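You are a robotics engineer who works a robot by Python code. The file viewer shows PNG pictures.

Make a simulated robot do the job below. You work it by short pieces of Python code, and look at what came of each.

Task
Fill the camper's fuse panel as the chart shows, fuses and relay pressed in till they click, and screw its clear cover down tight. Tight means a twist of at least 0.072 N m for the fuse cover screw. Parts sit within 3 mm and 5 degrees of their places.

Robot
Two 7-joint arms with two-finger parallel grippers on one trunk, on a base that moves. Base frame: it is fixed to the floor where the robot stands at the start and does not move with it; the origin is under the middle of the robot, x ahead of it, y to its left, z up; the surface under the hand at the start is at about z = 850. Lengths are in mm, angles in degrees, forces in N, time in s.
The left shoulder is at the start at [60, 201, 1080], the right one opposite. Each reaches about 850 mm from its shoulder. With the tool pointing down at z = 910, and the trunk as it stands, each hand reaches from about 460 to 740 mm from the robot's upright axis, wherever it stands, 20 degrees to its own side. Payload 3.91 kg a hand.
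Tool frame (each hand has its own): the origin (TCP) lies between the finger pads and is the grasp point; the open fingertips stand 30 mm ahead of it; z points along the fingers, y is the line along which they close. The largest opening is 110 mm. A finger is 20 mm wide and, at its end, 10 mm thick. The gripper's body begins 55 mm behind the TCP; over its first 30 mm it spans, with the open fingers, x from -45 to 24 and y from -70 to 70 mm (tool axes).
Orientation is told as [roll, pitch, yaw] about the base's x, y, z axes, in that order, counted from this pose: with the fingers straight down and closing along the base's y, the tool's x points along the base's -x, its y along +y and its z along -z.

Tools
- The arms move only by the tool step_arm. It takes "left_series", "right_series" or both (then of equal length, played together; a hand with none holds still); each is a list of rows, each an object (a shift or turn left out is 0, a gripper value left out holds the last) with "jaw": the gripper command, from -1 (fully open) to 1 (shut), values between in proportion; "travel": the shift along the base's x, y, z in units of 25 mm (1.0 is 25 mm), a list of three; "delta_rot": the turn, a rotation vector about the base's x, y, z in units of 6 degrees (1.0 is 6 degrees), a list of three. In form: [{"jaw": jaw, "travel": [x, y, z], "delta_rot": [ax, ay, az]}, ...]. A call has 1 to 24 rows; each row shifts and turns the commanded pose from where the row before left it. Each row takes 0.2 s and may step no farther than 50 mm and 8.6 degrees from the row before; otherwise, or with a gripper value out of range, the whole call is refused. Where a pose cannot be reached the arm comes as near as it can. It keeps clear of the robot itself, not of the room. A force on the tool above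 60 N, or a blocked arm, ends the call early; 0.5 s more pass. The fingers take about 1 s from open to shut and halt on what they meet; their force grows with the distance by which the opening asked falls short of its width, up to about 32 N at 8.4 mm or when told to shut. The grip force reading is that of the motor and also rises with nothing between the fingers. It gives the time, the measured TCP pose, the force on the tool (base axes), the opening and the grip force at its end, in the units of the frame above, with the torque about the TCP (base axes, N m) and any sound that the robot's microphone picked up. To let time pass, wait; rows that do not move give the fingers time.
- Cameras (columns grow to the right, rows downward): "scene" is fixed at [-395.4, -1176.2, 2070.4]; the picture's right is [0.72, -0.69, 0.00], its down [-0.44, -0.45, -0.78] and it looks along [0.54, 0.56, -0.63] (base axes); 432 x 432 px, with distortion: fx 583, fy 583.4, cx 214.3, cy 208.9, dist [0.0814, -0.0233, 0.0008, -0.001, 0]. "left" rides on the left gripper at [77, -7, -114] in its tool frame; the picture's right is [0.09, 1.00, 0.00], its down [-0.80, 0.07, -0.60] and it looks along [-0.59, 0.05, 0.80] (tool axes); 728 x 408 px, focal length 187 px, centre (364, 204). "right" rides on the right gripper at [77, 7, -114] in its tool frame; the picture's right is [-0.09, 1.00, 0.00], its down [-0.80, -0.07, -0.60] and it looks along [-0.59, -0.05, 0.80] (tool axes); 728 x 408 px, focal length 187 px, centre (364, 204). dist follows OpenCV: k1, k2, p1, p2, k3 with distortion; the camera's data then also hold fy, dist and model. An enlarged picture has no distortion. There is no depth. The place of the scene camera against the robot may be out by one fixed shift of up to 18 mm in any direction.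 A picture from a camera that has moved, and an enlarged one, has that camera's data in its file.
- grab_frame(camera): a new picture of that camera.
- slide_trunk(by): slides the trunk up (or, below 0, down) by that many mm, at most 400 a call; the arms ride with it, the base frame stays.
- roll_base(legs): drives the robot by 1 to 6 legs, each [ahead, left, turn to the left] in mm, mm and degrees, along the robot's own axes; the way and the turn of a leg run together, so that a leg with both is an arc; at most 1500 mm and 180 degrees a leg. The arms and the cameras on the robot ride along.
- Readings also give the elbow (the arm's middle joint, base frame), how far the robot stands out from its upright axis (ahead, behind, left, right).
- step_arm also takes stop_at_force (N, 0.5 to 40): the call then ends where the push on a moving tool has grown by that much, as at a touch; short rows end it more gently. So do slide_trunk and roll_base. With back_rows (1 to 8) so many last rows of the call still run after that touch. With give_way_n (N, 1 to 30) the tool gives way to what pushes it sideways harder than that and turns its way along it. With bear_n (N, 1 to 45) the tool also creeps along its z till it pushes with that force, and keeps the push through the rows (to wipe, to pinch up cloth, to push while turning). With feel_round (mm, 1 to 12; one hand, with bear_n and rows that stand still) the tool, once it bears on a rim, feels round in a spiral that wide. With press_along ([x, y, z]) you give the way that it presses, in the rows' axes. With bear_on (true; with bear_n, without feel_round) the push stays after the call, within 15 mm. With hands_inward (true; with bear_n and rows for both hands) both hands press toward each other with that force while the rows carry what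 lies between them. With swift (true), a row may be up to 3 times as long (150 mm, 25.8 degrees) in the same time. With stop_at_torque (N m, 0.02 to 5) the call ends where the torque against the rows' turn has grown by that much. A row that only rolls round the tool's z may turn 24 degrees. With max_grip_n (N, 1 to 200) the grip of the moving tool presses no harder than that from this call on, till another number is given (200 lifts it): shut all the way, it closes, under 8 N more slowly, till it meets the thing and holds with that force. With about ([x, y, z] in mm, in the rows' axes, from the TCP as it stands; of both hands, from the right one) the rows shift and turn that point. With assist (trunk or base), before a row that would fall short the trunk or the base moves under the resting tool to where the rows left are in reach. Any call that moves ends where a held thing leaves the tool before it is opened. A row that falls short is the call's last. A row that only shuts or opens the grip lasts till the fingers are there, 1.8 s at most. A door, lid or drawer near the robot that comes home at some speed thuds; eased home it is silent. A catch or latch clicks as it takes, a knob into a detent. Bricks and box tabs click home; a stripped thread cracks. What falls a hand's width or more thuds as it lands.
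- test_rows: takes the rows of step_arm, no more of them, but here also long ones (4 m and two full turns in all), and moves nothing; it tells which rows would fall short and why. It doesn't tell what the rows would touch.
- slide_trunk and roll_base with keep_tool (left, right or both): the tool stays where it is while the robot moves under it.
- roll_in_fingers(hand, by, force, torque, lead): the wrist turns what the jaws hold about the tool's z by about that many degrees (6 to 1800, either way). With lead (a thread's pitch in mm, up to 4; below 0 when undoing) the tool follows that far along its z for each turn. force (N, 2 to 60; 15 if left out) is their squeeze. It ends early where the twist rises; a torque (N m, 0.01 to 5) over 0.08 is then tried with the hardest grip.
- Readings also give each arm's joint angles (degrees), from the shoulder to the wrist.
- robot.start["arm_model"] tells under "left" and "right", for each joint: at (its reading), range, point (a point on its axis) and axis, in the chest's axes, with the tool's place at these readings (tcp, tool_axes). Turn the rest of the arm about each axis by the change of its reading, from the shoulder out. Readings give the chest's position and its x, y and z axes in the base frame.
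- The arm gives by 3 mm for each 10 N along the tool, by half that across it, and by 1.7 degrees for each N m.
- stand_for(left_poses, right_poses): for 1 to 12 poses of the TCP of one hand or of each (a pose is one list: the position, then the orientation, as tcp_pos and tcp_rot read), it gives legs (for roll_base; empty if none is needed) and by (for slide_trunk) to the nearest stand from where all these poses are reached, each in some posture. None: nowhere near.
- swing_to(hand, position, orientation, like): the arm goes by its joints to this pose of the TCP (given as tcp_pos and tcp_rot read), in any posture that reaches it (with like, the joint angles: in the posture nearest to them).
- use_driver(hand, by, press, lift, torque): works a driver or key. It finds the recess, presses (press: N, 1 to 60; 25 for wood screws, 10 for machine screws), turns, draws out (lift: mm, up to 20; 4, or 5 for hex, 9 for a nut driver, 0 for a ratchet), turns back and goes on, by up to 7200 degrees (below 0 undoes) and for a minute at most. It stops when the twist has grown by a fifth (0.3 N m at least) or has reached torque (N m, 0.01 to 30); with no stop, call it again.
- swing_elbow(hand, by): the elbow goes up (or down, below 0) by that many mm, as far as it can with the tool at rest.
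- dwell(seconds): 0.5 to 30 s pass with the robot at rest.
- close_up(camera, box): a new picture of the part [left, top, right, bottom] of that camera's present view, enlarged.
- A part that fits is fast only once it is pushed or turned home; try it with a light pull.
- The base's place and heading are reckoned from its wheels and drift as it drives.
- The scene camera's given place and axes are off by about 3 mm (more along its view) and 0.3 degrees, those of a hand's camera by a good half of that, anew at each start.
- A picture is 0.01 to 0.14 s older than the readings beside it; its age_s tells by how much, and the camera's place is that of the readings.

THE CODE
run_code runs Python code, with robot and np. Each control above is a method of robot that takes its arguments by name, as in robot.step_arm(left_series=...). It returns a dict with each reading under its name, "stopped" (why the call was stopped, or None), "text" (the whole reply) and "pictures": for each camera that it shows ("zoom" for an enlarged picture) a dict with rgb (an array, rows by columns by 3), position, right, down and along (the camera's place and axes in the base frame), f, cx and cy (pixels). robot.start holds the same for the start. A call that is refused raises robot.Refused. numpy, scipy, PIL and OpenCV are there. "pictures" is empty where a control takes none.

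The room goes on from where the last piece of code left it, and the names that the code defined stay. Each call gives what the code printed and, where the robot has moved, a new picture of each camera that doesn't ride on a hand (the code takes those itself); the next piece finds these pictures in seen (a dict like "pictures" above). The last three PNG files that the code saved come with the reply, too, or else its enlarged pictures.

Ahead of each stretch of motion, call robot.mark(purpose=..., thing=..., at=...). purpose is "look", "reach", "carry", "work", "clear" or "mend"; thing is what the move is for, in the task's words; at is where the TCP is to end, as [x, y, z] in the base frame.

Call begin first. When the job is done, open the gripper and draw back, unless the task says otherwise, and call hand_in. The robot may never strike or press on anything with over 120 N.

Request:
begin()

```text
The code runs in /workdir/runs/start0.
t: 0.0
left_tcp_pos: [372.7, -60.4, 1131.0]
left_tcp_rot: [0.0, 0.2, 0.0]
left_wrist_force: [0.0, 0.0, -0.2]
left_moment: [-0.03, 0.0, 0.0]
left_grip_width: 110.0
left_grasp_force: 0.1
left_joint angles: [-47.7, 31.4, -1.1, 84.7, -13.3, 79.0, 51.0]
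left_elbow: [179.6, 176.8, 1396.3]
right_tcp_pos: [308.1, -322.2, 1193.5]
right_tcp_rot: [0.0, 0.1, 0.0]
right_wrist_force: [0.2, -0.4, 0.8]
right_moment: [0.03, 0.0, 0.0]
right_grip_width: 109.9
right_grasp_force: 0.1
right_joint angles: [-30.8, -12.4, -24.8, 99.3, -25.2, 94.0, 5.3]
right_elbow: [-1.9, -351.3, 1377.4]
trunk travel left (down, up): [-524.0, 66.0]
robot x, y, heading: [0.2, 2.0, -0.0]
stands out: [425.0, 287.0, 298.0, 417.0]
chest position: [0.7, -0.3, 1081.2]
chest axes: [[1.0, 0.0, -0.0011], [0.0, 1.0, 0.0009], [0.0011, -0.0009, 1.0]]
at 0 s; pictures: scene
```

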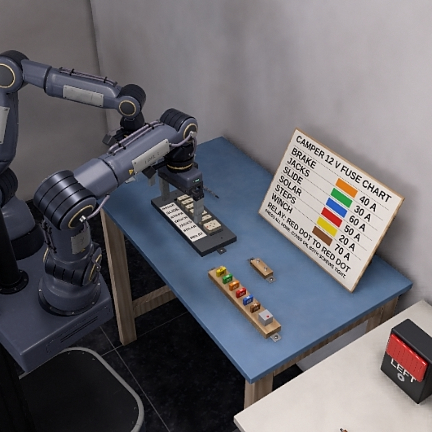

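```python
import json
from PIL import Image
print({k:(v if k not in('pictures','arm_model') else '...') for k,v in robot.start.items()})
print(robot.start['arm_model'])
def save(p,name):
    Image.fromarray(p['rgb']).save(name)
r=robot.close_up(camera='scene',box=[250,120,410,300]);print(r['text']); save(r['pictures']['zoom'],'a.png')
r=robot.grab_frame(camera='left');print(r['text']); L0=r['pictures']['left'];save(L0,'b.png')
r=robot.grab_frame(camera='right');print(r['text']); R0=r['pictures']['right'];save(R0,'c.png')
print({k:v for k,v in R0.items() if k!='rgb'})
```

```text
{'stopped': None, 'text': 't: 0.0\nleft_tcp_pos: [372.7, -60.4, 1131.0]\nleft_tcp_rot: [0.0, 0.2, 0.0]\nleft_wrist_force: [0.0, 0.0, -0.2]\nleft_moment: [-0.03, 0.0, 0.0]\nleft_grip_width: 110.0\nleft_grasp_force: 0.1\nleft_joint angles: [-47.7, 31.4, -1.1, 84.7, -13.3, 79.0, 51.0]\nleft_elbow: [179.6, 176.8, 1396.3]\nright_tcp_pos: [308.1, -322.2, 1193.5]\nright_tcp_rot: [0.0, 0.1, 0.0]\nright_wrist_force: [0.2, -0.4, 0.8]\nright_moment: [0.03, 0.0, 0.0]\nright_grip_width: 109.9\nright_grasp_force: 0.1\nright_joint angles: [-30.8, -12.4, -24.8, 99.3, -25.2, 94.0, 5.3]\nright_elbow: [-1.9, -351.3, 1377.4]\ntrunk travel left (down, up): [-524.0, 66.0]\nrobot x, y, heading: [0.2, 2.0, -0.0]\nstands out: [425.0, 287.0, 298.0, 417.0]\nchest position: [0.7, -0.3, 1081.2]\nchest axes: [[1.0, 0.0, -0.0011], [0.0, 1.0, 0.0009], [0.0011, -0.0009, 1.0]]', 't': 0.0, 'left_tcp_pos': [372.7, -60.4, 1131.0], 'left_tcp_rot': [0.0, 0.2, 0.0], 'left_wrist_force': [0.0, 0.0, -0.2], 'left_moment': [-0.03, 0.0, 0.0], 'left_grip_width': 110.0, 'left_grasp_force': 0.1, 'left_joint angles': [-47.7, 31.4, -1.1, 84.7, -13.3, 79.0, 51.0], 'left_elbow': [179.6, 176.8, 1396.3], 'right_tcp_pos': [308.1, -322.2, 1193.5], 'right_tcp_rot':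 [0.0, 0.1, 0.0], 'right_wrist_force': [0.2, -0.4, 0.8], 'right_moment': [0.03, 0.0, 0.0], 'right_grip_width': 109.9, 'right_grasp_force': 0.1, 'right_joint angles': [-30.8, -12.4, -24.8, 99.3, -25.2, 94.0, 5.3], 'right_elbow': [-1.9, -351.3, 1377.4], 'trunk travel left (down, up)': [-524.0, 66.0], 'robot x, y, heading': [0.2, 2.0, -0.0], 'stands out': [425.0, 287.0, 298.0, 417.0], 'chest position': [0.7, -0.3, 1081.2], 'chest axes': [[1.0, 0.0, -0.0011], [0.0, 1.0, 0.0009], [0.0011, -0.0009, 1.0]], 'pictures': '...', 'arm_model': '...'}
{'left': {'at': [-47.66, 31.35, -1.07, 84.74, -13.3, 79.05, 50.95], 'range': [[-129.0, 129.0], [-84.0, 118.0], [-147.0, 147.0], [2.0, 152.0], [-164.0, 164.0], [-115.0, 115.0], [-172.0, 172.0]], 'point': [[59.0, 147.1, -151.0], [58.8, 202.4, 0.1], [94.2, 195.6, 94.9], [176.9, 179.6, 316.0], [238.7, 103.5, 297.2], [370.0, -58.3, 257.2], [370.1, -58.4, 187.2]], 'axis': [[-0.001, 0.3438, 0.9391], [0.7394, 0.6325, -0.2307], [-0.3494, 0.0675, -0.9345], [0.7285, 0.6468, -0.2256], [-0.6188, 0.7626, 0.1885], [0.7766, 0.63, 0.0002], [-0.0012, 0.001, 1.0]], 'slides': [False, False, False, False, False, False, False], 'tcp': [370.2, -58.6, 52.2], 'tool_axes': [[-1.0, -0.0001, -0.0012], [-0.0001, 1.0, -0.001], [0.0012, -0.001, -1.0]]}, 'right': {'at': [-30.77, -12.42, -24.8, 99.32, -25.16, 94.01, 5.27], 'range': [[-129.0, 129.0], [-84.0, 118.0], [-147.0, 147.0], [2.0, 152.0], [-164.0, 164.0], [-115.0, 115.0], [-172.0, 172.0]], 'point': [[59.0, -145.3, -150.8], [58.8, -200.4, 0.5], [40.0, -244.7, 89.7], [-4.0, -348.2, 297.9], [95.2, -339.1, 305.0], [305.9, -319.8, 320.1], [306.0, -319.8, 250.1]], 'axis': [[0.001, 0.342, -0.9397], [-0.5119, 0.8074, 0.2933], [-0.1858, -0.4374, 0.8799], [-0.1129, 0.899, 0.4231], [0.9933, 0.0913, 0.0711], [-0.0915, 0.9958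, -0.0011], [0.0013, -0.001, -1.0]], 'slides': [False, False, False, False, False, False, False], 'tcp': [306.2, -320.0, 115.1], 'tool_axes': [[-1.0, 0.0004, -0.0013], [0.0004, 1.0, -0.001], [0.0013, -0.001, -1.0]]}}
2.41 times; it has an f, cx and cy of its own
taken
taken
{'position': array([ 232.2, -314.5, 1307.3]), 'right': array([0.0874, 0.9962, 0.0013]), 'down': array([ 0.8019, -0.0712,  0.5932]), 'along': array([ 0.591 , -0.0509, -0.8051]), 'f': 187.4, 'cx': 364.0, 'cy': 204.0, 'age_s': 0.091}
at 0 s; pictures: a.png, b.png, c.png
```

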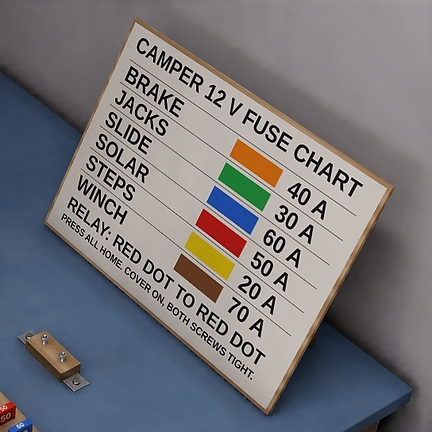

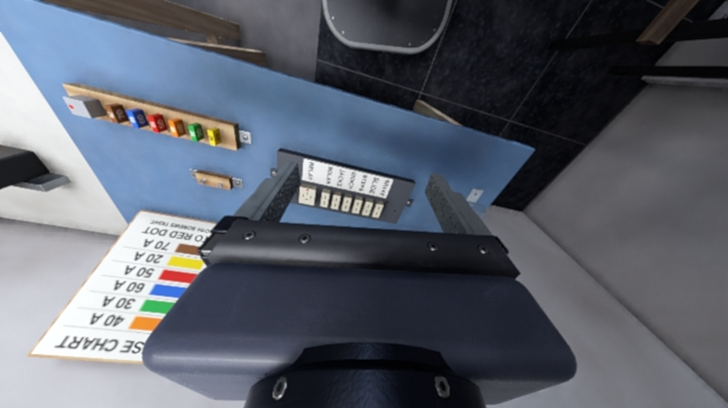

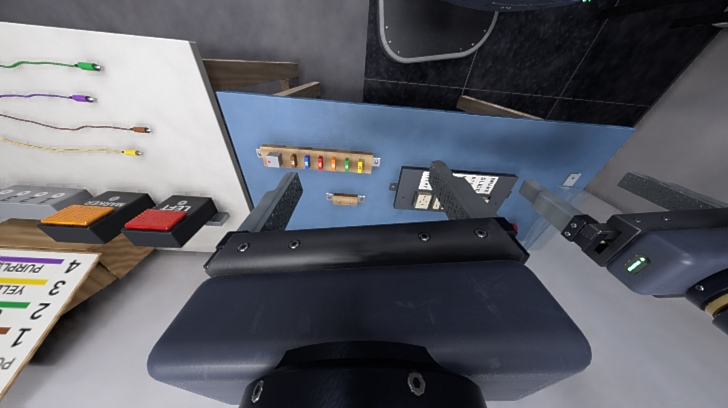

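```python
def zoom(cam,box,name=None):
    r=robot.close_up(camera=cam,box=box); p=r['pictures']['zoom']
    if name: save(p,name)
    return p
Z1=zoom('scene',[140,170,240,270],'a.png')
Z2=zoom('scene',[195,245,295,345],'b.png')
Z3=zoom('scene',[90,110,210,230],'c.png')
print({k:v for k,v in Z1.items() if k!='rgb'})
```

```text
{'position': array([ -395.4, -1176.2,  2070.4]), 'right': array([ 0.7201, -0.6939,  0.    ]), 'down': array([-0.4361, -0.4525, -0.7778]), 'along': array([ 0.5397,  0.5601, -0.6285]), 'f': 2521.7, 'cx': 320.6, 'cy': 168.0, 'age_s': 0.078}
at 0 s; pictures: a.png, b.png, c.png
```

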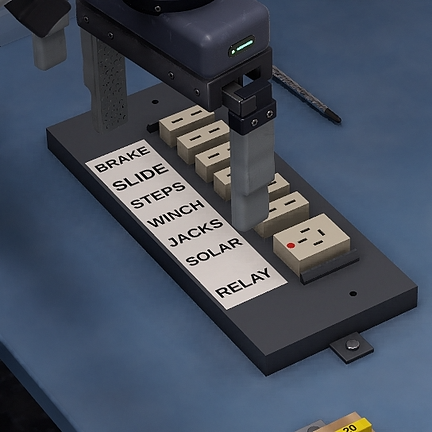

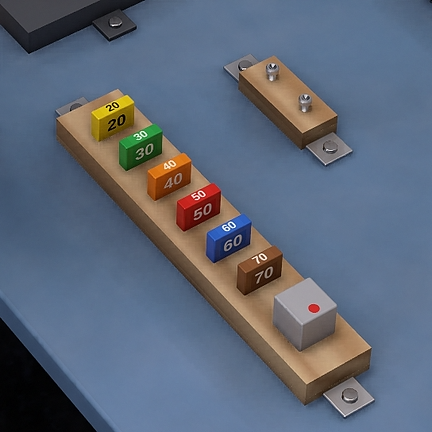

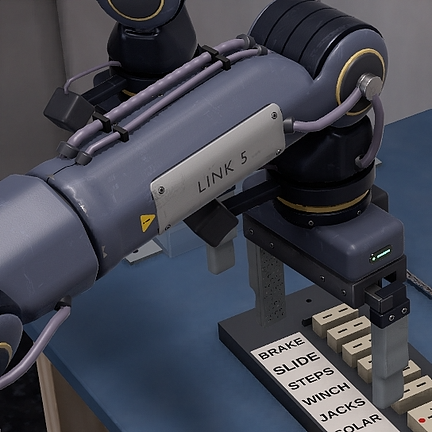

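```python
ZL1=zoom('left',[260,135,430,231],'a.png')
ZL2=zoom('left',[50,70,280,200],'b.png')
ZR3=zoom('right',[470,150,650,260],'c.png')
print({k:v for k,v in ZL1.items() if k!='rgb'})
```

```text
{'position': array([ 295.6,  -67.7, 1245.1]), 'right': array([-0.0887,  0.996 ,  0.0022]), 'down': array([0.8014, 0.07  , 0.594 ]), 'along': array([ 0.5914,  0.0545, -0.8045]), 'f': 796.5, 'cx': 444.8, 'cy': 293.2, 'age_s': 0.093}
at 0 s; pictures: a.png, b.png, c.png
```

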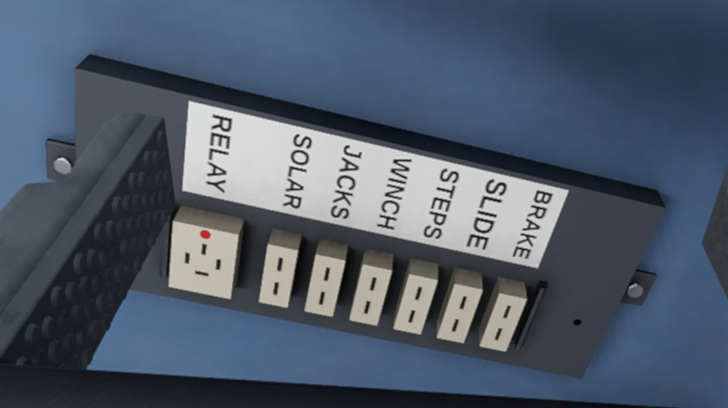

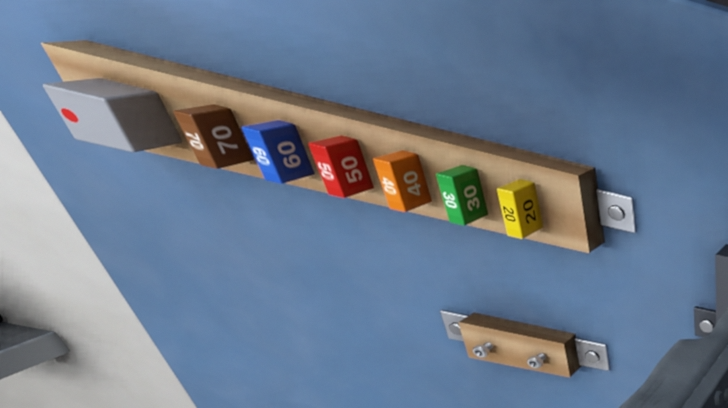

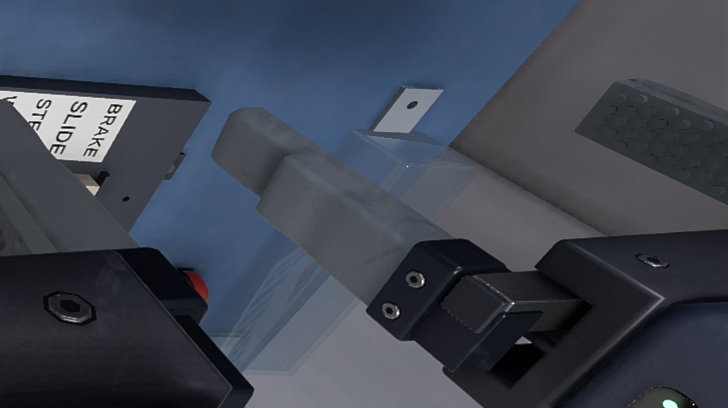

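```python
Z4=zoom('scene',[240,246,284,290],'a.png')
Z5=zoom('scene',[170,150,242,222],'b.png')
ZL4=zoom('left',[420,160,560,240],'c.png')
```

```text
at 0 s; pictures: a.png, b.png, c.png
```

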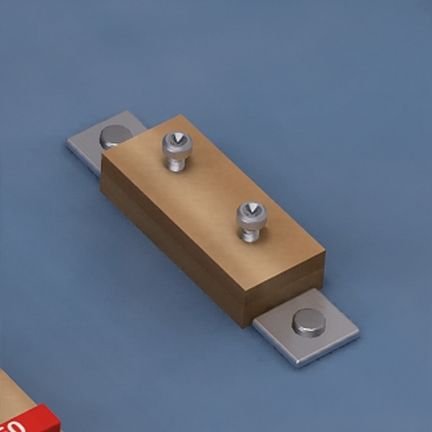

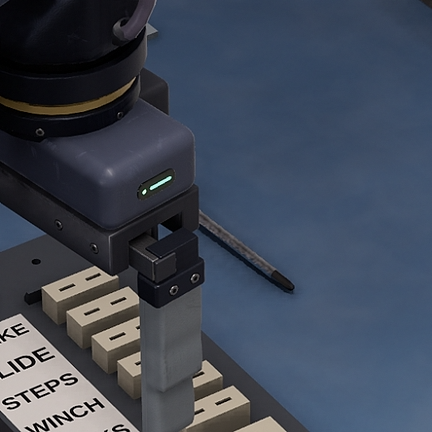

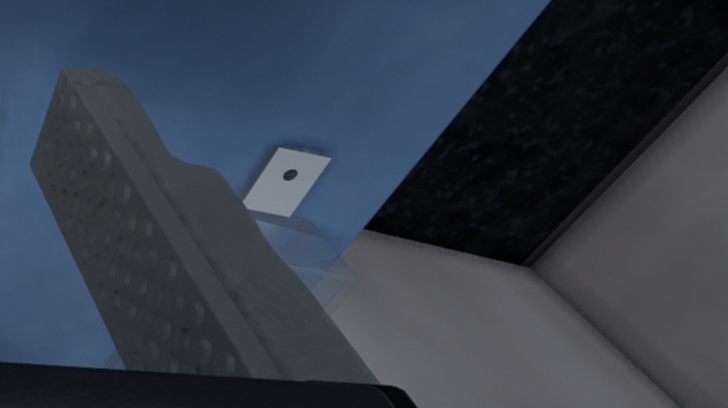

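```python
ZR1=zoom('right',[250,125,390,203],'a.png')
ZR2=zoom('right',[315,180,375,214],'b.png')
ZR4=zoom('right',[385,150,535,234],'c.png')
```

```text
at 0 s; pictures: a.png, b.png, c.png
```

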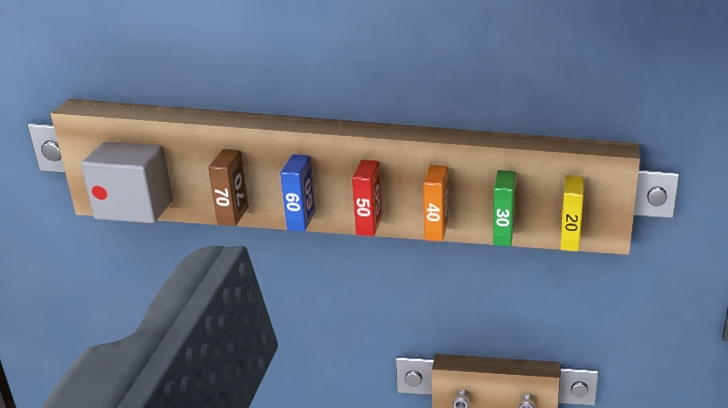

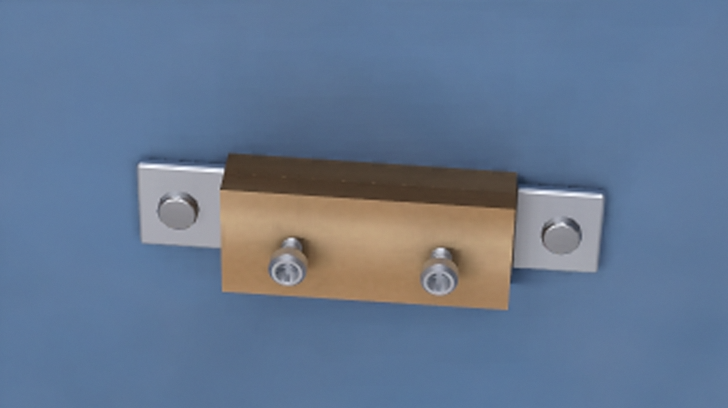

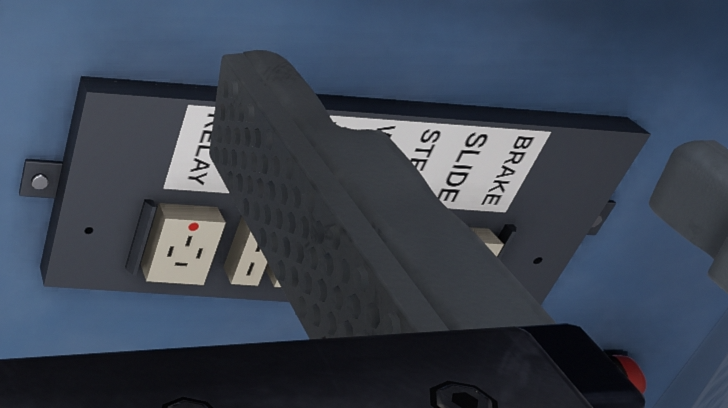

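```python
import cv2
from scipy.spatial.transform import Rotation as Rot
np.set_printoptions(precision=2,suppress=True,linewidth=160)
def ray(p,u,v):
    d=np.array(p['along'])+np.array(p['right'])*(u-p['cx'])/p['f']+np.array(p['down'])*(v-p['cy'])/p['f']
    return np.array(p['position'],float),d/np.linalg.norm(d)
def tri(*obs):
    A=np.zeros((3,3));b=np.zeros(3);rs=[]
    for p,u,v in obs:
        o,d=ray(p,u,v);M=np.eye(3)-np.outer(d,d);A+=M;b+=M@o;rs.append((o,M))
    X=np.linalg.solve(A,b)
    return X,np.array([np.linalg.norm(M@(X-o)) for o,M in rs])
def onz(p,u,v,z):
    o,d=ray(p,u,v);return o+d*(z-o[2])/d[2]
def proj(p,X):
    d=np.array(X,float)-p['position'];z=d@p['along']
    return np.stack([p['cx']+p['f']*(d@p['right'])/z,p['cy']+p['f']*(d@p['down'])/z],-1)
print('socket dot',tri((ZL1,205,234),(ZR4,193.5,227)),tri((ZL1,205,234),(ZR4,193.5,227),(Z1,291,245)))
print('hole L',tri((ZL1,577,322),(ZR4,537.5,260.5)),tri((ZL1,577,322),(ZR4,537.5,260.5),(Z1,155,101)))
print('hole R',tri((ZR4,89,230),(Z1,353,293.5)))
print('bolt R',tri((ZL1,63,166),(ZR4,39,182)),tri((ZL1,63,166),(ZR4,39,182),(Z1,353,343)))
print('relay dot',tri((ZL2,70,115),(ZR1,99.5,192.5)),tri((ZL2,70,115),(ZR1,99.5,192.5),(Z2,314,308.5)))
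print('rack bolt',tri((ZL2,616,213),(ZR1,657,197)),tri((ZL2,616,213),(ZR1,657,197),(Z2,77,107)))
print('screw1',tri((ZL2,479,351),(ZR2,287,271)),tri((ZL2,479,351),(ZR2,287,271),(Z4,252,210)))
print('screw2',tri((ZL2,533,361),(ZR2,439,281)),tri((ZL2,533,361),(ZR2,439,281),(Z4,177,139)))
for n,a,b,c in [('20',(510,214),(571,222),(113,105)),('30',(449,200),(503,217),(141,135)),('40',(389,185),(433,212),(170,165)),('50',(327,171),(364,207),(199,195)),('60',(261,155),(293,202),(229,226)),('70',(194,140),(222,197),(260,258))]:
    print(n,tri((ZL2,*a),(ZR1,*b)),tri((ZL2,*a),(ZR1,*b),(Z2,*c)))
print('cover hole',tri((ZL4,290,174),(ZR3,412,104)))
print('driver tip',onz(Z5,294,290,855),onz(Z5,200,215,858))
```

```text
socket dot (array([ 532.47, -173.96,  884.92]), array([0., 0.])) (array([ 534.52, -174.21,  888.1 ]), array([3.51, 3.52, 7.  ]))
hole L (array([586.72,  39.2 , 868.8 ]), array([0.06, 0.06])) (array([589.87,  39.06, 870.71]), array([3.6 , 3.72, 7.33]))
hole R (array([ 542.98, -230.35,  874.56]), array([5.24, 5.24]))
bolt R (array([ 515.28, -256.42,  853.41]), array([0.35, 0.35])) (array([ 516.38, -256.1 ,  858.68]), array([3.42, 4.13, 7.29]))
relay dot (array([ 394.16, -552.52,  892.8 ]), array([0.37, 0.37])) (array([ 395.35, -549.07,  898.6 ]), array([3.12, 3.63, 6.21]))
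rack bolt (array([ 436.24, -299.75,  852.96]), array([0.19, 0.19])) (array([ 437.25, -298.88,  859.55]), array([3.63, 3.94, 6.96]))
screw1 (array([ 538.74, -413.75,  873.77]), array([0.22, 0.22])) (array([ 540.15, -412.74,  877.89]), array([3.76, 3.35, 6.99]))
screw2 (array([ 544.11, -377.98,  874.21]), array([0.58, 0.58])) (array([ 545.82, -377.3 ,  878.09]), array([4.23, 3.11, 7.25]))
20 (array([ 429.31, -341.51,  888.81]), array([0.4, 0.4])) (array([ 430.46, -340.14,  895.14]), array([3.56, 4.25, 7.21]))
30 (array([ 423.33, -372.53,  890.48]), array([0.48, 0.48])) (array([ 425.02, -371.67,  895.04]), array([3.1 , 3.92, 6.73]))
40 (array([ 418.36, -404.61,  889.05]), array([0.21, 0.21])) (array([ 419.84, -403.13,  894.34]), array([3.47, 3.76, 6.83]))
50 (array([ 413.31, -435.93,  888.93]), array([0.36, 0.36])) (array([ 414.7 , -434.08,  894.31]), array([3.26, 3.82, 6.64]))
60 (array([ 407.69, -467.76,  889.19]), array([0.17, 0.17])) (array([ 409.07, -465.53,  894.69]), array([3.43, 3.62, 6.6 ]))
70 (array([ 402.56, -499.5 ,  889.28]), array([0.33, 0.33])) (array([ 403.87, -496.93,  894.76]), array([3.19, 3.65, 6.37]))
cover hole (array([529.07, 235.15, 852.19]), array([0.21, 0.21]))
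driver tip [699.25 -63.14 855.  ] [706.73  22.54 858.  ]
at 0 s; pictures: none, as the robot has not moved
```

```python
pairs=[((ZL1,205,234),(ZR4,193.5,227),(Z1,291,245)),((ZL1,577,322),(ZR4,537.5,260.5),(Z1,155,101)),((ZL1,63,166),(ZR4,39,182),(Z1,353,343)),((ZL2,70,115),(ZR1,99.5,192.5),(Z2,314,308.5)),((ZL2,479,351),(ZR2,287,271),(Z4,252,210)),((ZL2,533,361),(ZR2,439,281),(Z4,177,139))]
for a,b,c in [((510,214),(571,222),(113,105)),((389,185),(433,212),(170,165)),((327,171),(364,207),(199,195)),((194,140),(222,197),(260,258))]:
    pairs.append(((ZL2,*a),(ZR1,*b),(Z2,*c)))
A=np.eye(3)*0.01;b=np.zeros(3)
for l,r_,s in pairs:
    X=tri(l,r_)[0];o,d=ray(*s);M=np.eye(3)-np.outer(d,d);A+=M;b+=M@(X-o)
SH=np.linalg.solve(A,b);print(SH)
def fixs(p):
    q=dict(p);q['position']=np.array(p['position'])+SH;return q
for l,r_,s in pairs: print(tri(l,r_,(fixs(s[0]),s[1],s[2])))
TH=np.radians(-9.6)
EU=np.array([np.cos(TH),np.sin(TH),0]);EV=np.array([-np.sin(TH),np.cos(TH),0]);EZ=np.array([0,0,1.])
def W(u,v,z): return u*EU+v*EV+z*EZ
def T(X): X=np.array(X,float);return np.array([X@EU,X@EV,X[2]])
def ortho(p,z,u0,u1,v0,v1,s=4,grid=10):
    # picture: columns = -v (left of robot at left), rows = -u (far at top)
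    vs=v1-(np.arange(int((v1-v0)*s))+.5)/s; us=u1-(np.arange(int((u1-u0)*s))+.5)/s
    U,V=np.meshgrid(us,vs,indexing='ij')
    X=U[...,None]*EU+V[...,None]*EV+z*EZ
    m=proj(p,X).astype(np.float32)-0.5*PIXOFF
    im=cv2.remap(p['rgb'],m[...,0],m[...,1],cv2.INTER_CUBIC)
    if grid:
        for v in np.arange(np.ceil(v0/grid)*grid,v1,grid):
            c=int((v1-v)*s);cv2.line(im,(c,0),(c,6),(255,255,0),1);cv2.putText(im,str(int(v)),(c-12,18),0,0.33,(255,255,0),1)
        for u in np.arange(np.ceil(u0/grid)*grid,u1,grid):
            c=int((u1-u)*s);cv2.line(im,(0,c),(6,c),(255,255,0),1);cv2.putText(im,str(int(u)),(8,c+4),0,0.33,(255,255,0),1)
    return im
PIXOFF=1
Image.fromarray(np.vstack([ortho(p,885,530,610,-160,160) for p in (ZL1,ZR4,fixs(Z1))])).save('a.png')
Image.fromarray(np.vstack([ortho(p,889,450,510,-520,-220) for p in (ZL2,ZR1,fixs(Z2))])).save('b.png')
for l,r_,s in pairs: print(T(tri(l,r_,(fixs(s[0]),s[1],s[2]))[0]))
print(T(tri((ZR4,89,230),(fixs(Z1),353,293.5))[0]), T([529.07, 235.15, 852.19]))
```

```text
[-14.53  -7.51   1.27]
(array([ 533.  , -174.05,  884.16]), array([0.14, 0.33, 0.22]))
(array([587.55,  39.5 , 868.07]), array([0.16, 0.41, 0.48]))
(array([ 515.23, -256.36,  853.83]), array([0.21, 0.53, 0.33]))
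(array([ 393.68, -551.95,  893.15]), array([0.73, 0.21, 0.72]))
(array([ 538.98, -413.94,  873.48]), array([0.26, 0.23, 0.08]))
(array([ 544.59, -378.27,  873.8 ]), array([0.75, 0.46, 0.34]))
(array([ 429.05, -341.12,  889.78]), array([0.36, 0.65, 0.34]))
(array([ 418.37, -404.67,  888.92]), array([0.25, 0.17, 0.08]))
(array([ 413.19, -435.9 ,  888.87]), array([0.5 , 0.22, 0.28]))
(array([ 402.28, -499.34,  889.28]), array([0.6 , 0.09, 0.55]))
[554.56 -82.72 884.16]
[572.74 136.93 868.07]
[ 550.76 -166.85  853.83]
[ 480.22 -478.57  893.15]
[ 600.46 -318.26  873.48]
[ 600.05 -282.15  873.8 ]
[ 479.93 -264.79  889.78]
[ 479.99 -329.23  888.92]
[ 480.1  -360.89  888.87]
[ 479.92 -425.26  889.28]
[ 573.01 -135.03  866.36] [482.45 320.09 852.19]
at 0 s; pictures: a.png, b.png
```

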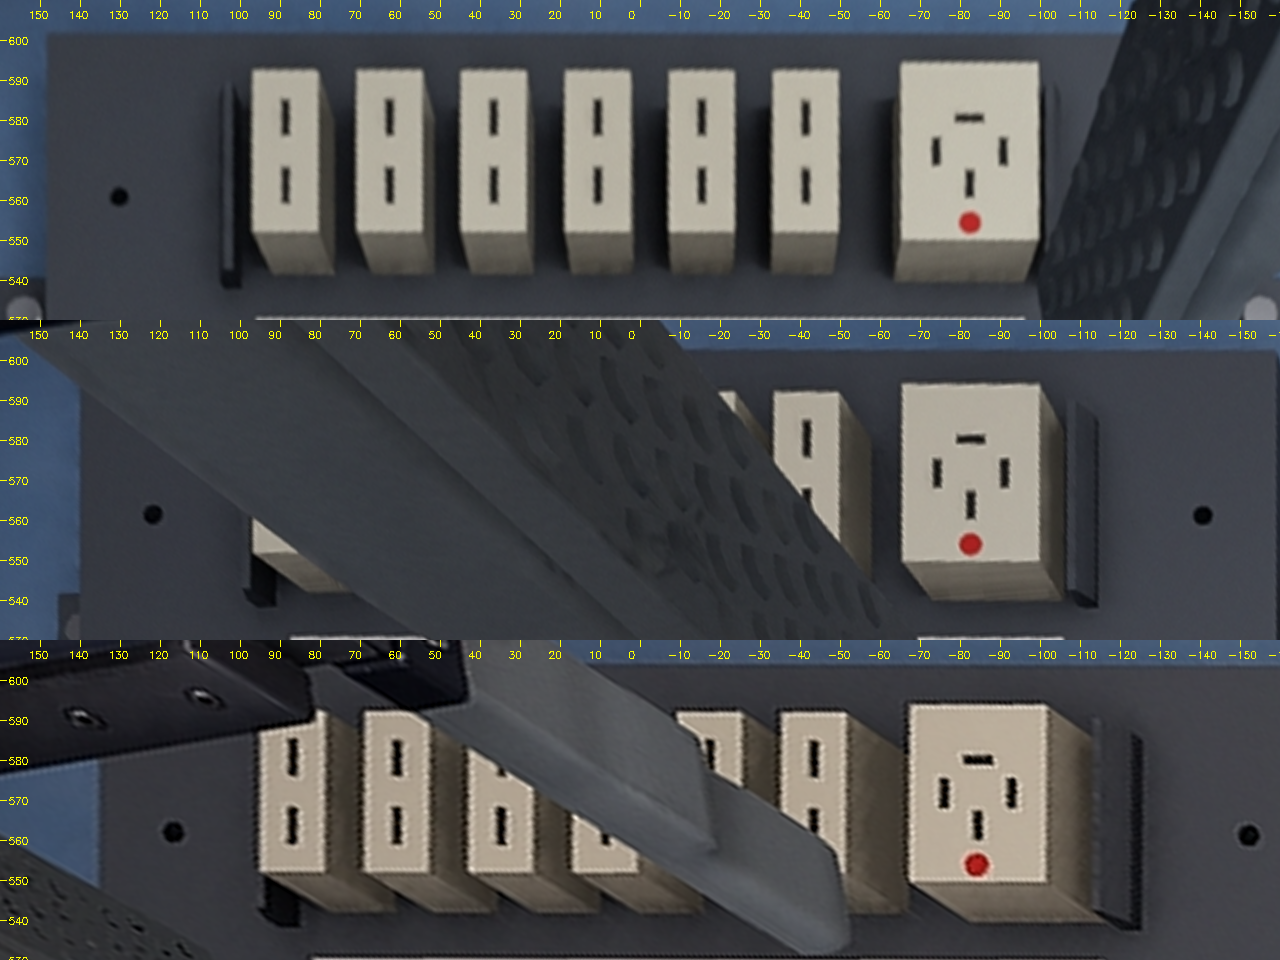

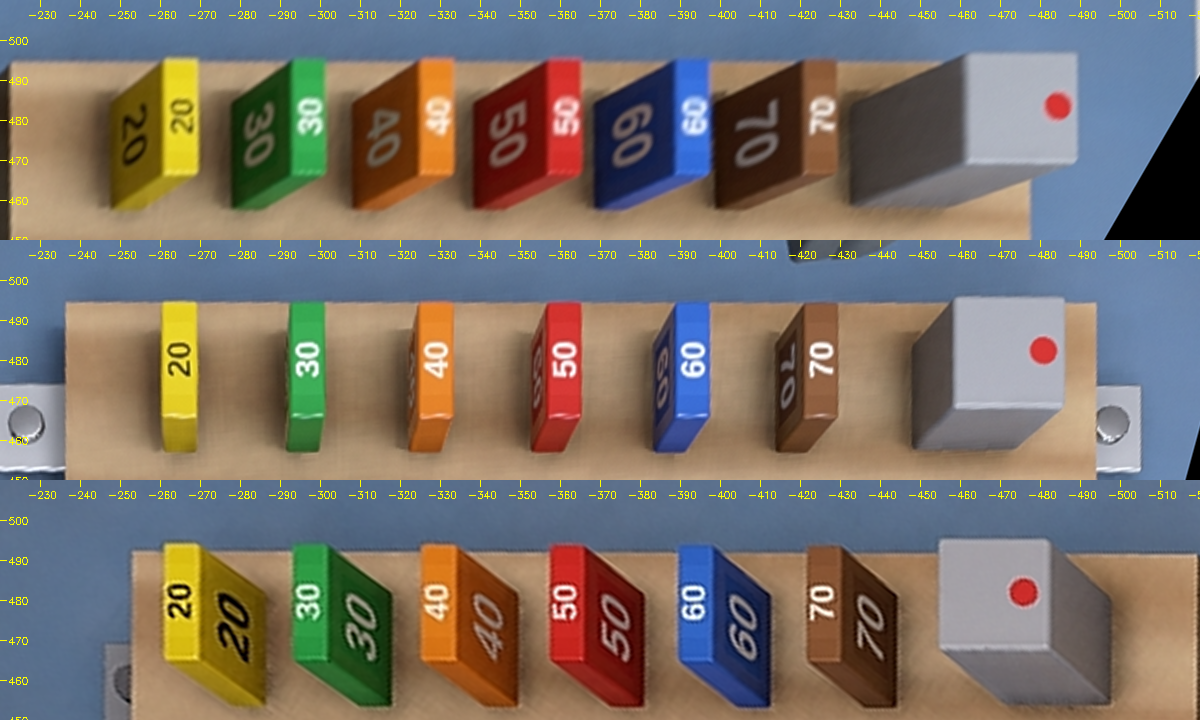

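```python
def plane_view(p,O,A,B,a0,a1,b0,b1,s=6,grid=10):
    # columns along A, rows along B (downward = increasing B)
    as_=a0+(np.arange(int((a1-a0)*s))+.5)/s; bs=b0+(np.arange(int((b1-b0)*s))+.5)/s
    Bm,Am=np.meshgrid(bs,as_,indexing='ij')
    X=np.array(O,float)+Am[...,None]*np.array(A,float)+Bm[...,None]*np.array(B,float)
    m=proj(p,X).astype(np.float32)-0.5
    im=cv2.remap(p['rgb'],m[...,0],m[...,1],cv2.INTER_CUBIC)
    if grid:
        for a in np.arange(np.ceil(a0/grid)*grid,a1,grid):
            c=int((a-a0)*s);cv2.line(im,(c,0),(c,6),(255,255,0),1);cv2.putText(im,str(int(a)),(c-10,18),0,0.33,(255,255,0),1)
        for b in np.arange(np.ceil(b0/grid)*grid,b1,grid):
            c=int((b-b0)*s);cv2.line(im,(0,c),(6,c),(255,255,0),1);cv2.putText(im,str(int(b)),(8,c+4),0,0.33,(255,255,0),1)
    return im
def look(cam,X,half,name=None):
    base=robot.grab_frame(camera=cam)['pictures'][cam]
    if cam=='scene':
        b=fixs(base); b['f']=583.
        c=proj(b,X); h=w=half; Wd=Hh=432
    else:
        c=proj(base,X); w=half; h=half*408/728; Wd,Hh=728,408
    c=[np.clip(c[0],w,Wd-w),np.clip(c[1],h,Hh-h)]
    p=zoom(cam,[int(round(c[0]-w)),int(round(c[1]-h)),int(round(c[0]+w)),int(round(c[1]+h))],name)
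    return fixs(p) if cam=='scene' else p
tcp=np.array(robot.start['right_tcp_pos'])
pz=look('scene',tcp+[0,-60,10],36)
pr=zoom('right',[200,150,340,240])
a=plane_view(pz,tcp+[-10,0,0],[0,-1,0],[0,0,-1],30,100,-60,40)
b=plane_view(pr,tcp+[-10,0,0],[0,-1,0],[0,0,-1],30,100,-60,40)
c=plane_view(pr,tcp+[0,-55,0],[1,0,0],[0,0,-1],-30,30,-60,40)
Image.fromarray(np.hstack([a,b,c])).save('a.png')
print('wall',T(onz(L0,524,210,0)),T(onz(L0,650,85,0)),'table corner',T(onz(L0,534,147,850)))
print('chart',T(onz(L0,140,212,850)),T(onz(L0,215,222,850)))
def Rm(rpy): return Rot.from_euler('xyz',rpy,degrees=True)
R00=np.diag([-1.,1,-1])
def longrows(h,targets,st=None):
    st=st or robot.start
    p=np.array(st[h+'_tcp_pos']);R=Rm(st[h+'_tcp_rot']);rows=[]
    for q,yaw in targets:
        R2=Rm([0,0,yaw]);rows.append({'travel':list((np.array(q)-p)/25),'delta_rot':list((R2*R.inv()).as_rotvec(degrees=True)/6)});p=np.array(q);R=R2
    return rows
print(robot.test_rows(left_series=longrows('left',[(W(618,320,1030),-9.6),(W(618,320,900),-9.6),(W(618,320,1000),-9.6),(W(573,1,1000),-99.6),(W(573,1,915),-99.6)]))['text'])
print(robot.test_rows(right_series=longrows('right',[(W(480,-329,960),-9.6),(W(480,-329,900),-9.6),(W(480,-470,900),-9.6),(W(480,-470,970),-9.6),(W(573,-82,970),-99.6),(W(573,-82,915),-99.6),(W(600,-318,960),-9.6),(W(600,-318,895),-9.6)]))['text'])
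```

```text
wall [ 910.47 1547.16    0.  ] [ -21.95 1567.38    0.  ] table corner [345.84 371.61 850.  ]
chart [ 762.83 -520.4   850.  ] [ 751.23 -332.41  850.  ]
every row is in reach
every row is in reach
at 0 s; pictures: scene, a.png
```

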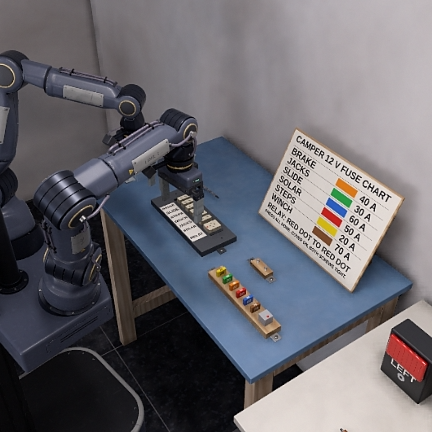

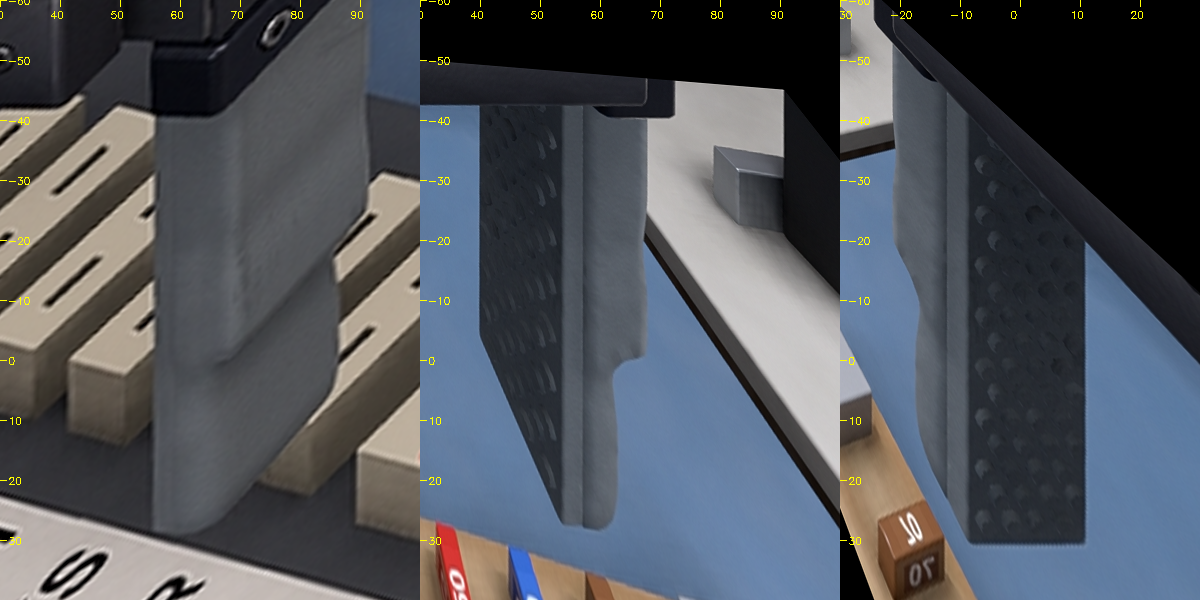

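```python
ST=robot.start
CMD={h:[np.array(ST[h+'_tcp_pos'],float),Rm(ST[h+'_tcp_rot'])] for h in('left','right')}
YAW=-9.6
def jaw(w): return float(np.clip(1-2*w/110,-1,1))
def asR(o): return o if isinstance(o,Rot) else (Rm([0,0,o]) if np.isscalar(o) else Rm(o))
def plan(h,pts,ori=None,w=None,n=None,vmax=40,rmax=8.0,blend=25,rspan=(0,1),jspan=0):
    p0,Ra=CMD[h];Rb=Ra if ori is None else asR(ori)
    P=[p0]+[np.array(q,float) for q in pts]
    dense=[P[0]]
    for i in range(1,len(P)-1):
        a,b,c=P[i-1],P[i],P[i+1];la,lc=np.linalg.norm(a-b),np.linalg.norm(c-b)
        s_=b+(a-b)/la*min(blend,la*0.5);e=b+(c-b)/lc*min(blend,lc*0.5)
        for t in np.linspace(0,1,12): dense.append((1-t)**2*s_+2*t*(1-t)*b+t*t*e)
    dense.append(P[-1]);dense=np.array(dense)
    cum=np.r_[0,np.cumsum(np.linalg.norm(np.diff(dense,axis=0),axis=1)+1e-9)];Ln=cum[-1]
    rv=(Rb*Ra.inv()).as_rotvec(degrees=True);ang=np.linalg.norm(rv)
    def prof(n):
        k=np.arange(n)+1.;v=np.minimum(np.minimum(k,n+1-k),3.5);s=np.r_[0,np.cumsum(v)];s/=s[-1]
        t=np.arange(n+1)/n;t0,t1=np.interp(rspan,s,t)
        return s,np.clip((t-t0)/(t1-t0),0,1)
    if n is None:
        for n in range(1,25):
            s,rs=prof(n)
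            if np.diff(s).max()*Ln<=vmax and np.diff(rs).max()*ang<=rmax: break
    s,rs=prof(n)
    Q=np.stack([np.interp(s*Ln,cum,dense[:,i]) for i in range(3)],1)
    rows=[]
    for i in range(n):
        row={'travel':[float(x) for x in (Q[i+1]-Q[i])/25],'delta_rot':[float(x) for x in rv*(rs[i+1]-rs[i])/6]}
        if w is not None and s[i+1]>=jspan: row['jaw']=jaw(w)
        rows.append(row)
    return rows,P[-1],Rb
def rep(r,hs=('right',)):
    for h in hs:
        print(h,'t',r['t'],'uvz',T(r[h+'_tcp_pos']),'cmd',T(CMD[h][0]),'rot',r[h+'_tcp_rot'],'F',T(r[h+'_wrist_force']),'M',r[h+'_moment'],'w',r[h+'_grip_width'],'g',r[h+'_grasp_force'],'stop',r['stopped'])
    ex=[l for l in r['text'].split('\n') if not l.startswith(('t:','left_','right_','trunk travel','robot x','stands out','chest'))]
    if ex: print('   ',ex)
def run(plans,**kw):
    global ST
    r=robot.step_arm(**{h+'_series':p[0] for h,p in plans.items()},**kw);ST=r
    for h,p in plans.items():
        if r['stopped'] or 'bear_n' in kw or 'give_way_n' in kw: CMD[h]=[np.array(r[h+'_tcp_pos'],float),Rm(r[h+'_tcp_rot'])]
        else: CMD[h]=[p[1],p[2]]
    rep(r,tuple(plans));return r
def go(h,pts,ori=None,w=None,kw={},**k): return run({h:plan(h,pts,ori,w,**k)},**kw)
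def mark(p,t,X): robot.mark(purpose=p,thing=t,at=[round(float(x),1) for x in X])
mark('reach','40 A fuse',W(480,-329,942))
r=run({'right':plan('right',[W(480,-329,990),W(480,-329,942)],YAW,17,n=14),'left':plan('left',[W(618,320,1030)],YAW,90,n=14)})
print(r['text'])
A1=look('right',W(480,-329,895),62,'a.png')
LC0=robot.grab_frame(camera='left')['pictures']['left'];save(LC0,'b.png')
S5=look('scene',W(640,240,870),50,'c.png')
```

```text
right t 4.0 uvz [ 480.   -328.45  942.3 ] cmd [ 480. -329.  942.] rot [0.4, -0.1, -9.7] F [-0.43 -0.48  1.  ] M [0.01, 0.0, 0.04] w 16.4 g 0.0 stop None
left t 4.0 uvz [ 618.37  320.72 1031.8 ] cmd [ 618.  320. 1030.] rot [0.2, -0.2, -9.5] F [ 0.05 -0.3   0.1 ] M [-0.01, -0.01, 0.01] w 90.1 g 0.1 stop None
    ["left joints allow a turn about the tool's z of: [170.0, -190.0]", "right joints allow a turn about the tool's z of: [240.0, -180.0]"]
t: 4.0
left_tcp_pos: [663.2, 213.1, 1031.8]
left_tcp_rot: [0.2, -0.2, -9.5]
left_wrist_force: [0.0, -0.3, 0.1]
left_moment: [-0.01, -0.01, 0.01]
left_grip_width: 90.1
left_grasp_force: 0.1
left_joint angles: [-5.7, 58.8, -5.3, 35.4, -15.6, 86.7, -5.6]
left_elbow: [343.6, 234.3, 1255.7]
right_tcp_pos: [418.5, -403.9, 942.3]
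right_tcp_rot: [0.4, -0.1, -9.7]
right_wrist_force: [-0.5, -0.4, 1.0]
right_moment: [0.01, 0.0, 0.04]
right_grip_width: 16.4
right_grasp_force: 0.0
right_joint angles: [-2.6, 27.5, -36.5, 100.9, -1.5, 46.3, -18.7]
right_elbow: [217.3, -296.6, 1363.7]
left joints allow a turn about the tool's z of: [170.0, -190.0]
right joints allow a turn about the tool's z of: [240.0, -180.0]
trunk travel left (down, up): [-524.0, 66.0]
robot x, y, heading: [0.2, 2.0, -0.0]
stands out: [709.0, 287.0, 293.0, 463.0]
chest position: [2.3, -0.6, 1080.6]
chest axes: [[1.0, 0.0, -0.0025], [0.0, 1.0, 0.0004], [0.0025, -0.0004, 1.0]]
at 4 s; pictures: scene, a.png, b.png, c.png
```

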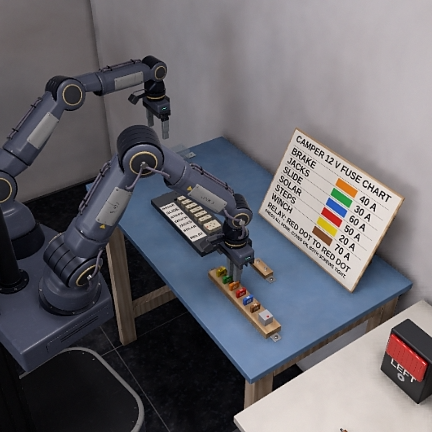

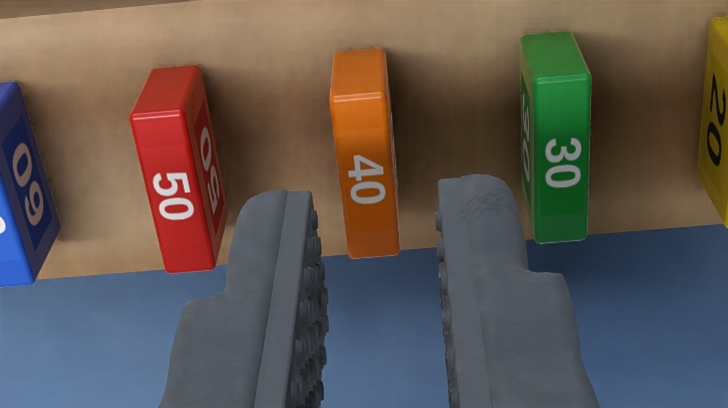

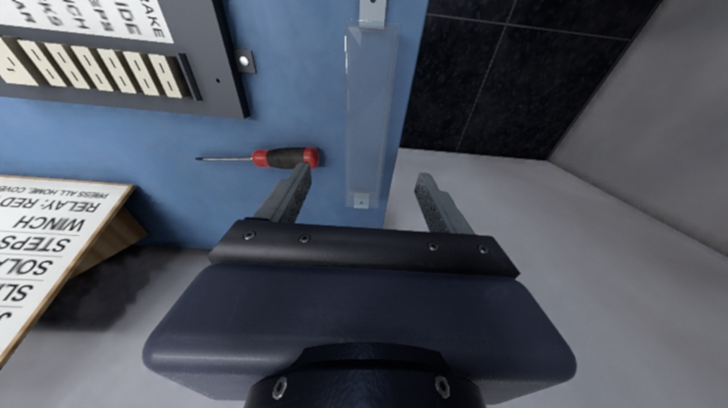

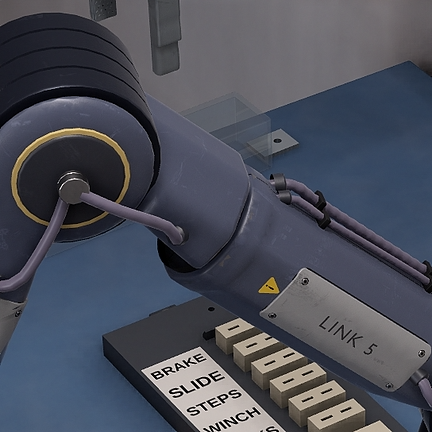

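```python
def toolR(h,st=None): st=st or ST; return Rm(st[h+'_tcp_rot']).as_matrix()@R00
def tool(h,xyz,st=None): st=st or ST; return np.array(st[h+'_tcp_pos'])+toolR(h,st)@np.array(xyz,float)
def intool(h,X,st=None): st=st or ST; return toolR(h,st).T@(np.array(X)-np.array(st[h+'_tcp_pos']))
def ontool(h,p,u,v,axis,val,st=None):
    o,d=ray(p,u,v);o=intool(h,o,st);d=toolR(h,st).T@d;return o+d*(val-o[axis])/d[axis]
ST_A1=ST
print('cam in tool',intool('right',A1['position']))
print('pad corners',ontool('right',A1,311,191,2,30),ontool('right',A1,438,180,2,30))
for n,a,b,c,d in [('30',(449,200),(503,217),(141,135),(563,163)),('40',(389,185),(433,212),(170,165),(366,180)),('50',(327,171),(364,207),(199,195),(174,197))]:
    X,e=tri((ZL2,*a),(ZR1,*b),(fixs(Z2),*c),(A1,*d));print(n,T(X),e,T(onz(A1,*d,889.3)))
print([T(onz(A1,*q,889.3)) for q in[(331,96),(387,91),(348,259),(399,255)]])
print([T(onz(A1,*q,867.7)) for q in[(335,51),(385,47)]])
Image.fromarray(ortho(A1,889.3,450,510,-400,-260,s=8)).save('a.png')
LC1=zoom('left',[180,0,580,224]);ST_LC1=ST
Image.fromarray(np.hstack([ortho(LC1,852,450,790,0,400,s=2,grid=20),ortho(LC1,897,450,790,260,400,s=2,grid=20)])).save('b.png')
LP1=zoom('left',[0,0,260,146],'c.png')
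```

```text
cam in tool [  79.13    9.66 -114.27]
pad corners [11.31 -6.9  30.  ] [11.38 11.39 30.  ]
30 [ 479.41 -296.69  889.75] [0.98 0.09 0.64 1.35] [ 478.49 -295.8   889.3 ]
40 [ 479.69 -328.96  888.84] [0.6  0.27 0.36 1.13] [ 478.44 -328.29  889.3 ]
50 [ 479.79 -360.86  888.75] [0.82 0.12 0.06 0.97] [ 478.47 -360.54  889.3 ]
[array([ 463.66, -332.35,  889.3 ]), array([ 463.68, -323.48,  889.3 ]), array([ 492.91, -332.89,  889.3 ]), array([ 492.97, -324.01,  889.3 ])]
[array([ 463.85, -332.36,  867.7 ]), array([ 463.97, -323.65,  867.7 ])]
at 4 s; pictures: a.png, b.png, c.png
```

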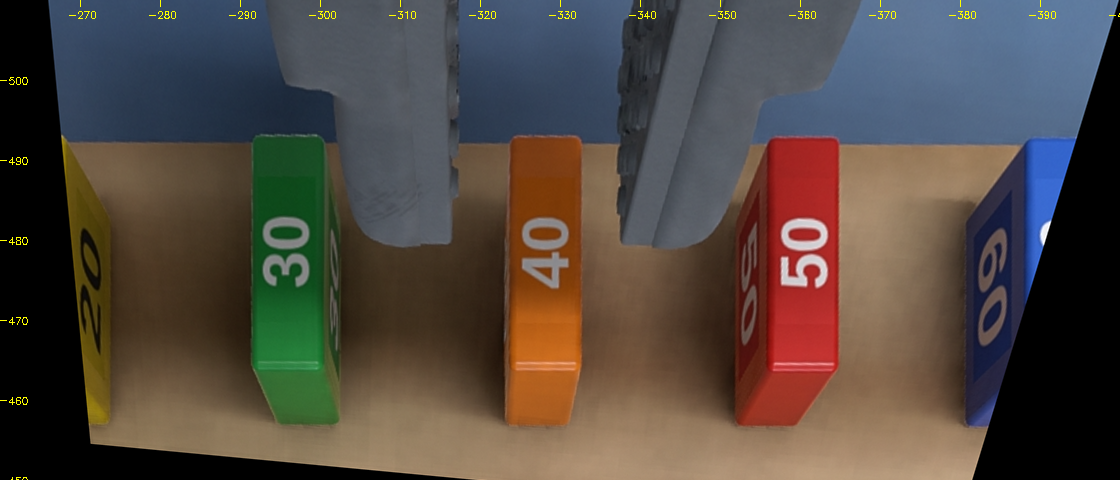

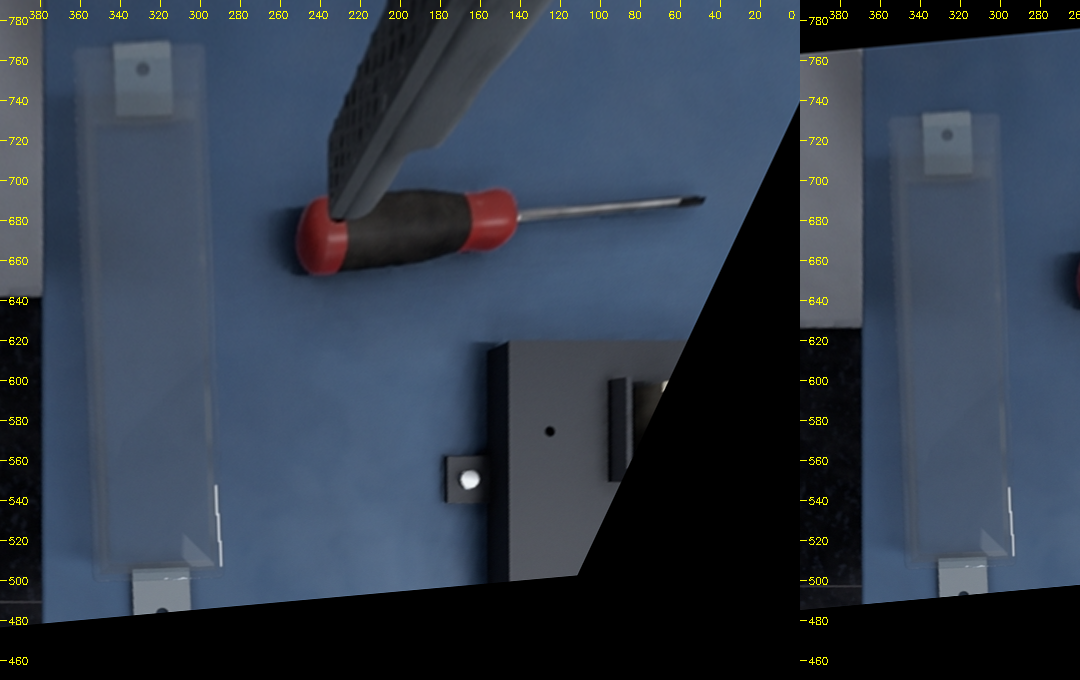

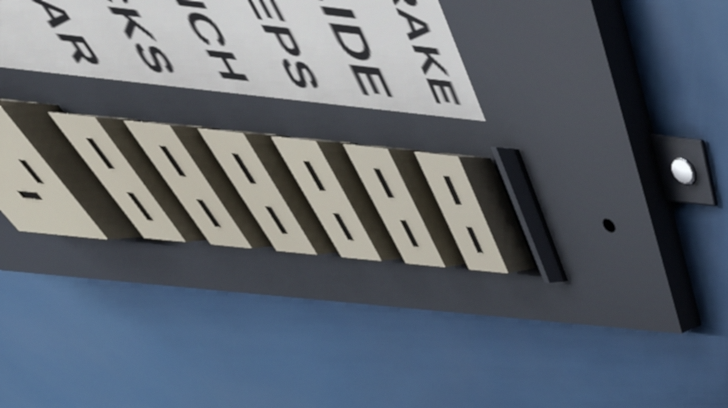

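```python
def camtool(h,p,st):
    Rt=toolR(h,st);return intool(h,p['position'],st),np.round(Rt.T@np.stack([p['right'],p['down'],p['along']],1),4).T.tolist()
print(camtool('right',R0,robot.start));print(camtool('right',ZR1,robot.start));print(camtool('right',A1,ST))
print(camtool('left',L0,robot.start));print(camtool('left',LC0,ST));print(camtool('left',LC1,ST))
for i in range(2):
    g=robot.grab_frame(camera='right');print([k for k in g],camtool('right',g['pictures']['right'],ST))
def fk(h,st):
    m=robot.start['arm_model'][h];Rr=np.eye(3);t=np.zeros(3)
    for q,q0,pt,ax in zip(st[h+'_joint angles'],m['at'],m['point'],m['axis']):
        Ri=Rot.from_rotvec(np.array(ax)/np.linalg.norm(ax)*np.radians(q-q0)).as_matrix();pt=np.array(pt)
        t=t+Rr@(pt-Ri@pt);Rr=Rr@Ri
    C=np.array(st['chest axes']).T
    return np.array(st['chest position'])+C@(Rr@np.array(m['tcp'])+t),Rot.from_matrix(C@Rr@np.array(m['tool_axes']).T@R00).as_euler('xyz',degrees=True)
for h in('left','right'):
    for st in(robot.start,ST): print(h,fk(h,st),st[h+'_tcp_pos'],st[h+'_tcp_rot'])
```

```text
(array([  76.1 ,    7.7 , -113.67]), [[-0.0874, 0.9962, -0.0015], [-0.8009, -0.0712, -0.5946], [-0.5924, -0.0509, 0.8041]])
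(array([  76.1 ,    7.7 , -113.67]), [[-0.0874, 0.9962, -0.0015], [-0.8009, -0.0712, -0.5946], [-0.5924, -0.0509, 0.8041]])
(array([  79.13,    9.66, -114.27]), [[-0.0901, 0.9959, 0.0016], [-0.8005, -0.0714, -0.595], [-0.5924, -0.055, 0.8037]])
(array([  77.5 ,   -7.3 , -113.83]), [[0.0887, 0.996, -0.0019], [-0.7993, 0.07, -0.5968], [-0.5942, 0.0545, 0.8024]])
(array([  77.42,   -5.93, -113.99]), [[0.088, 0.9961, 0.0035], [-0.8021, 0.073, -0.5928], [-0.5906, 0.0493, 0.8054]])
(array([  77.42,   -5.93, -113.99]), [[0.088, 0.9961, 0.0035], [-0.8021, 0.073, -0.5928], [-0.5906, 0.0493, 0.8054]])
['stopped', 'text', 'taken', 'pictures'] (array([  79.13,    9.66, -114.27]), [[-0.0901, 0.9959, 0.0016], [-0.8005, -0.0714, -0.595], [-0.5924, -0.055, 0.8037]])
['stopped', 'text', 'taken', 'pictures'] (array([  79.13,    9.66, -114.27]), [[-0.0901, 0.9959, 0.0016], [-0.8005, -0.0714, -0.595], [-0.5924, -0.055, 0.8037]])
left (array([ 371.15,  -59.35, 1132.85]), array([-0.03, -0.05,  0.04])) [372.7, -60.4, 1131.0] [0.0, 0.2, 0.0]
left (array([ 660.91,  214.08, 1033.14]), array([ 0.08, -0.28, -9.46])) [663.2, 213.1, 1031.8] [0.2, -0.2, -9.5]
right (array([ 307.22, -320.41, 1195.77]), array([-0.05, -0.04, -0.03])) [308.1, -322.2, 1193.5] [0.0, 0.1, 0.0]
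right (array([ 416.89, -402.04,  944.16]), array([ 0.3 , -0.08, -9.66])) [418.5, -403.9, 942.3] [0.4, -0.1, -9.7]
at 4 s; pictures: none, as the robot has not moved
```

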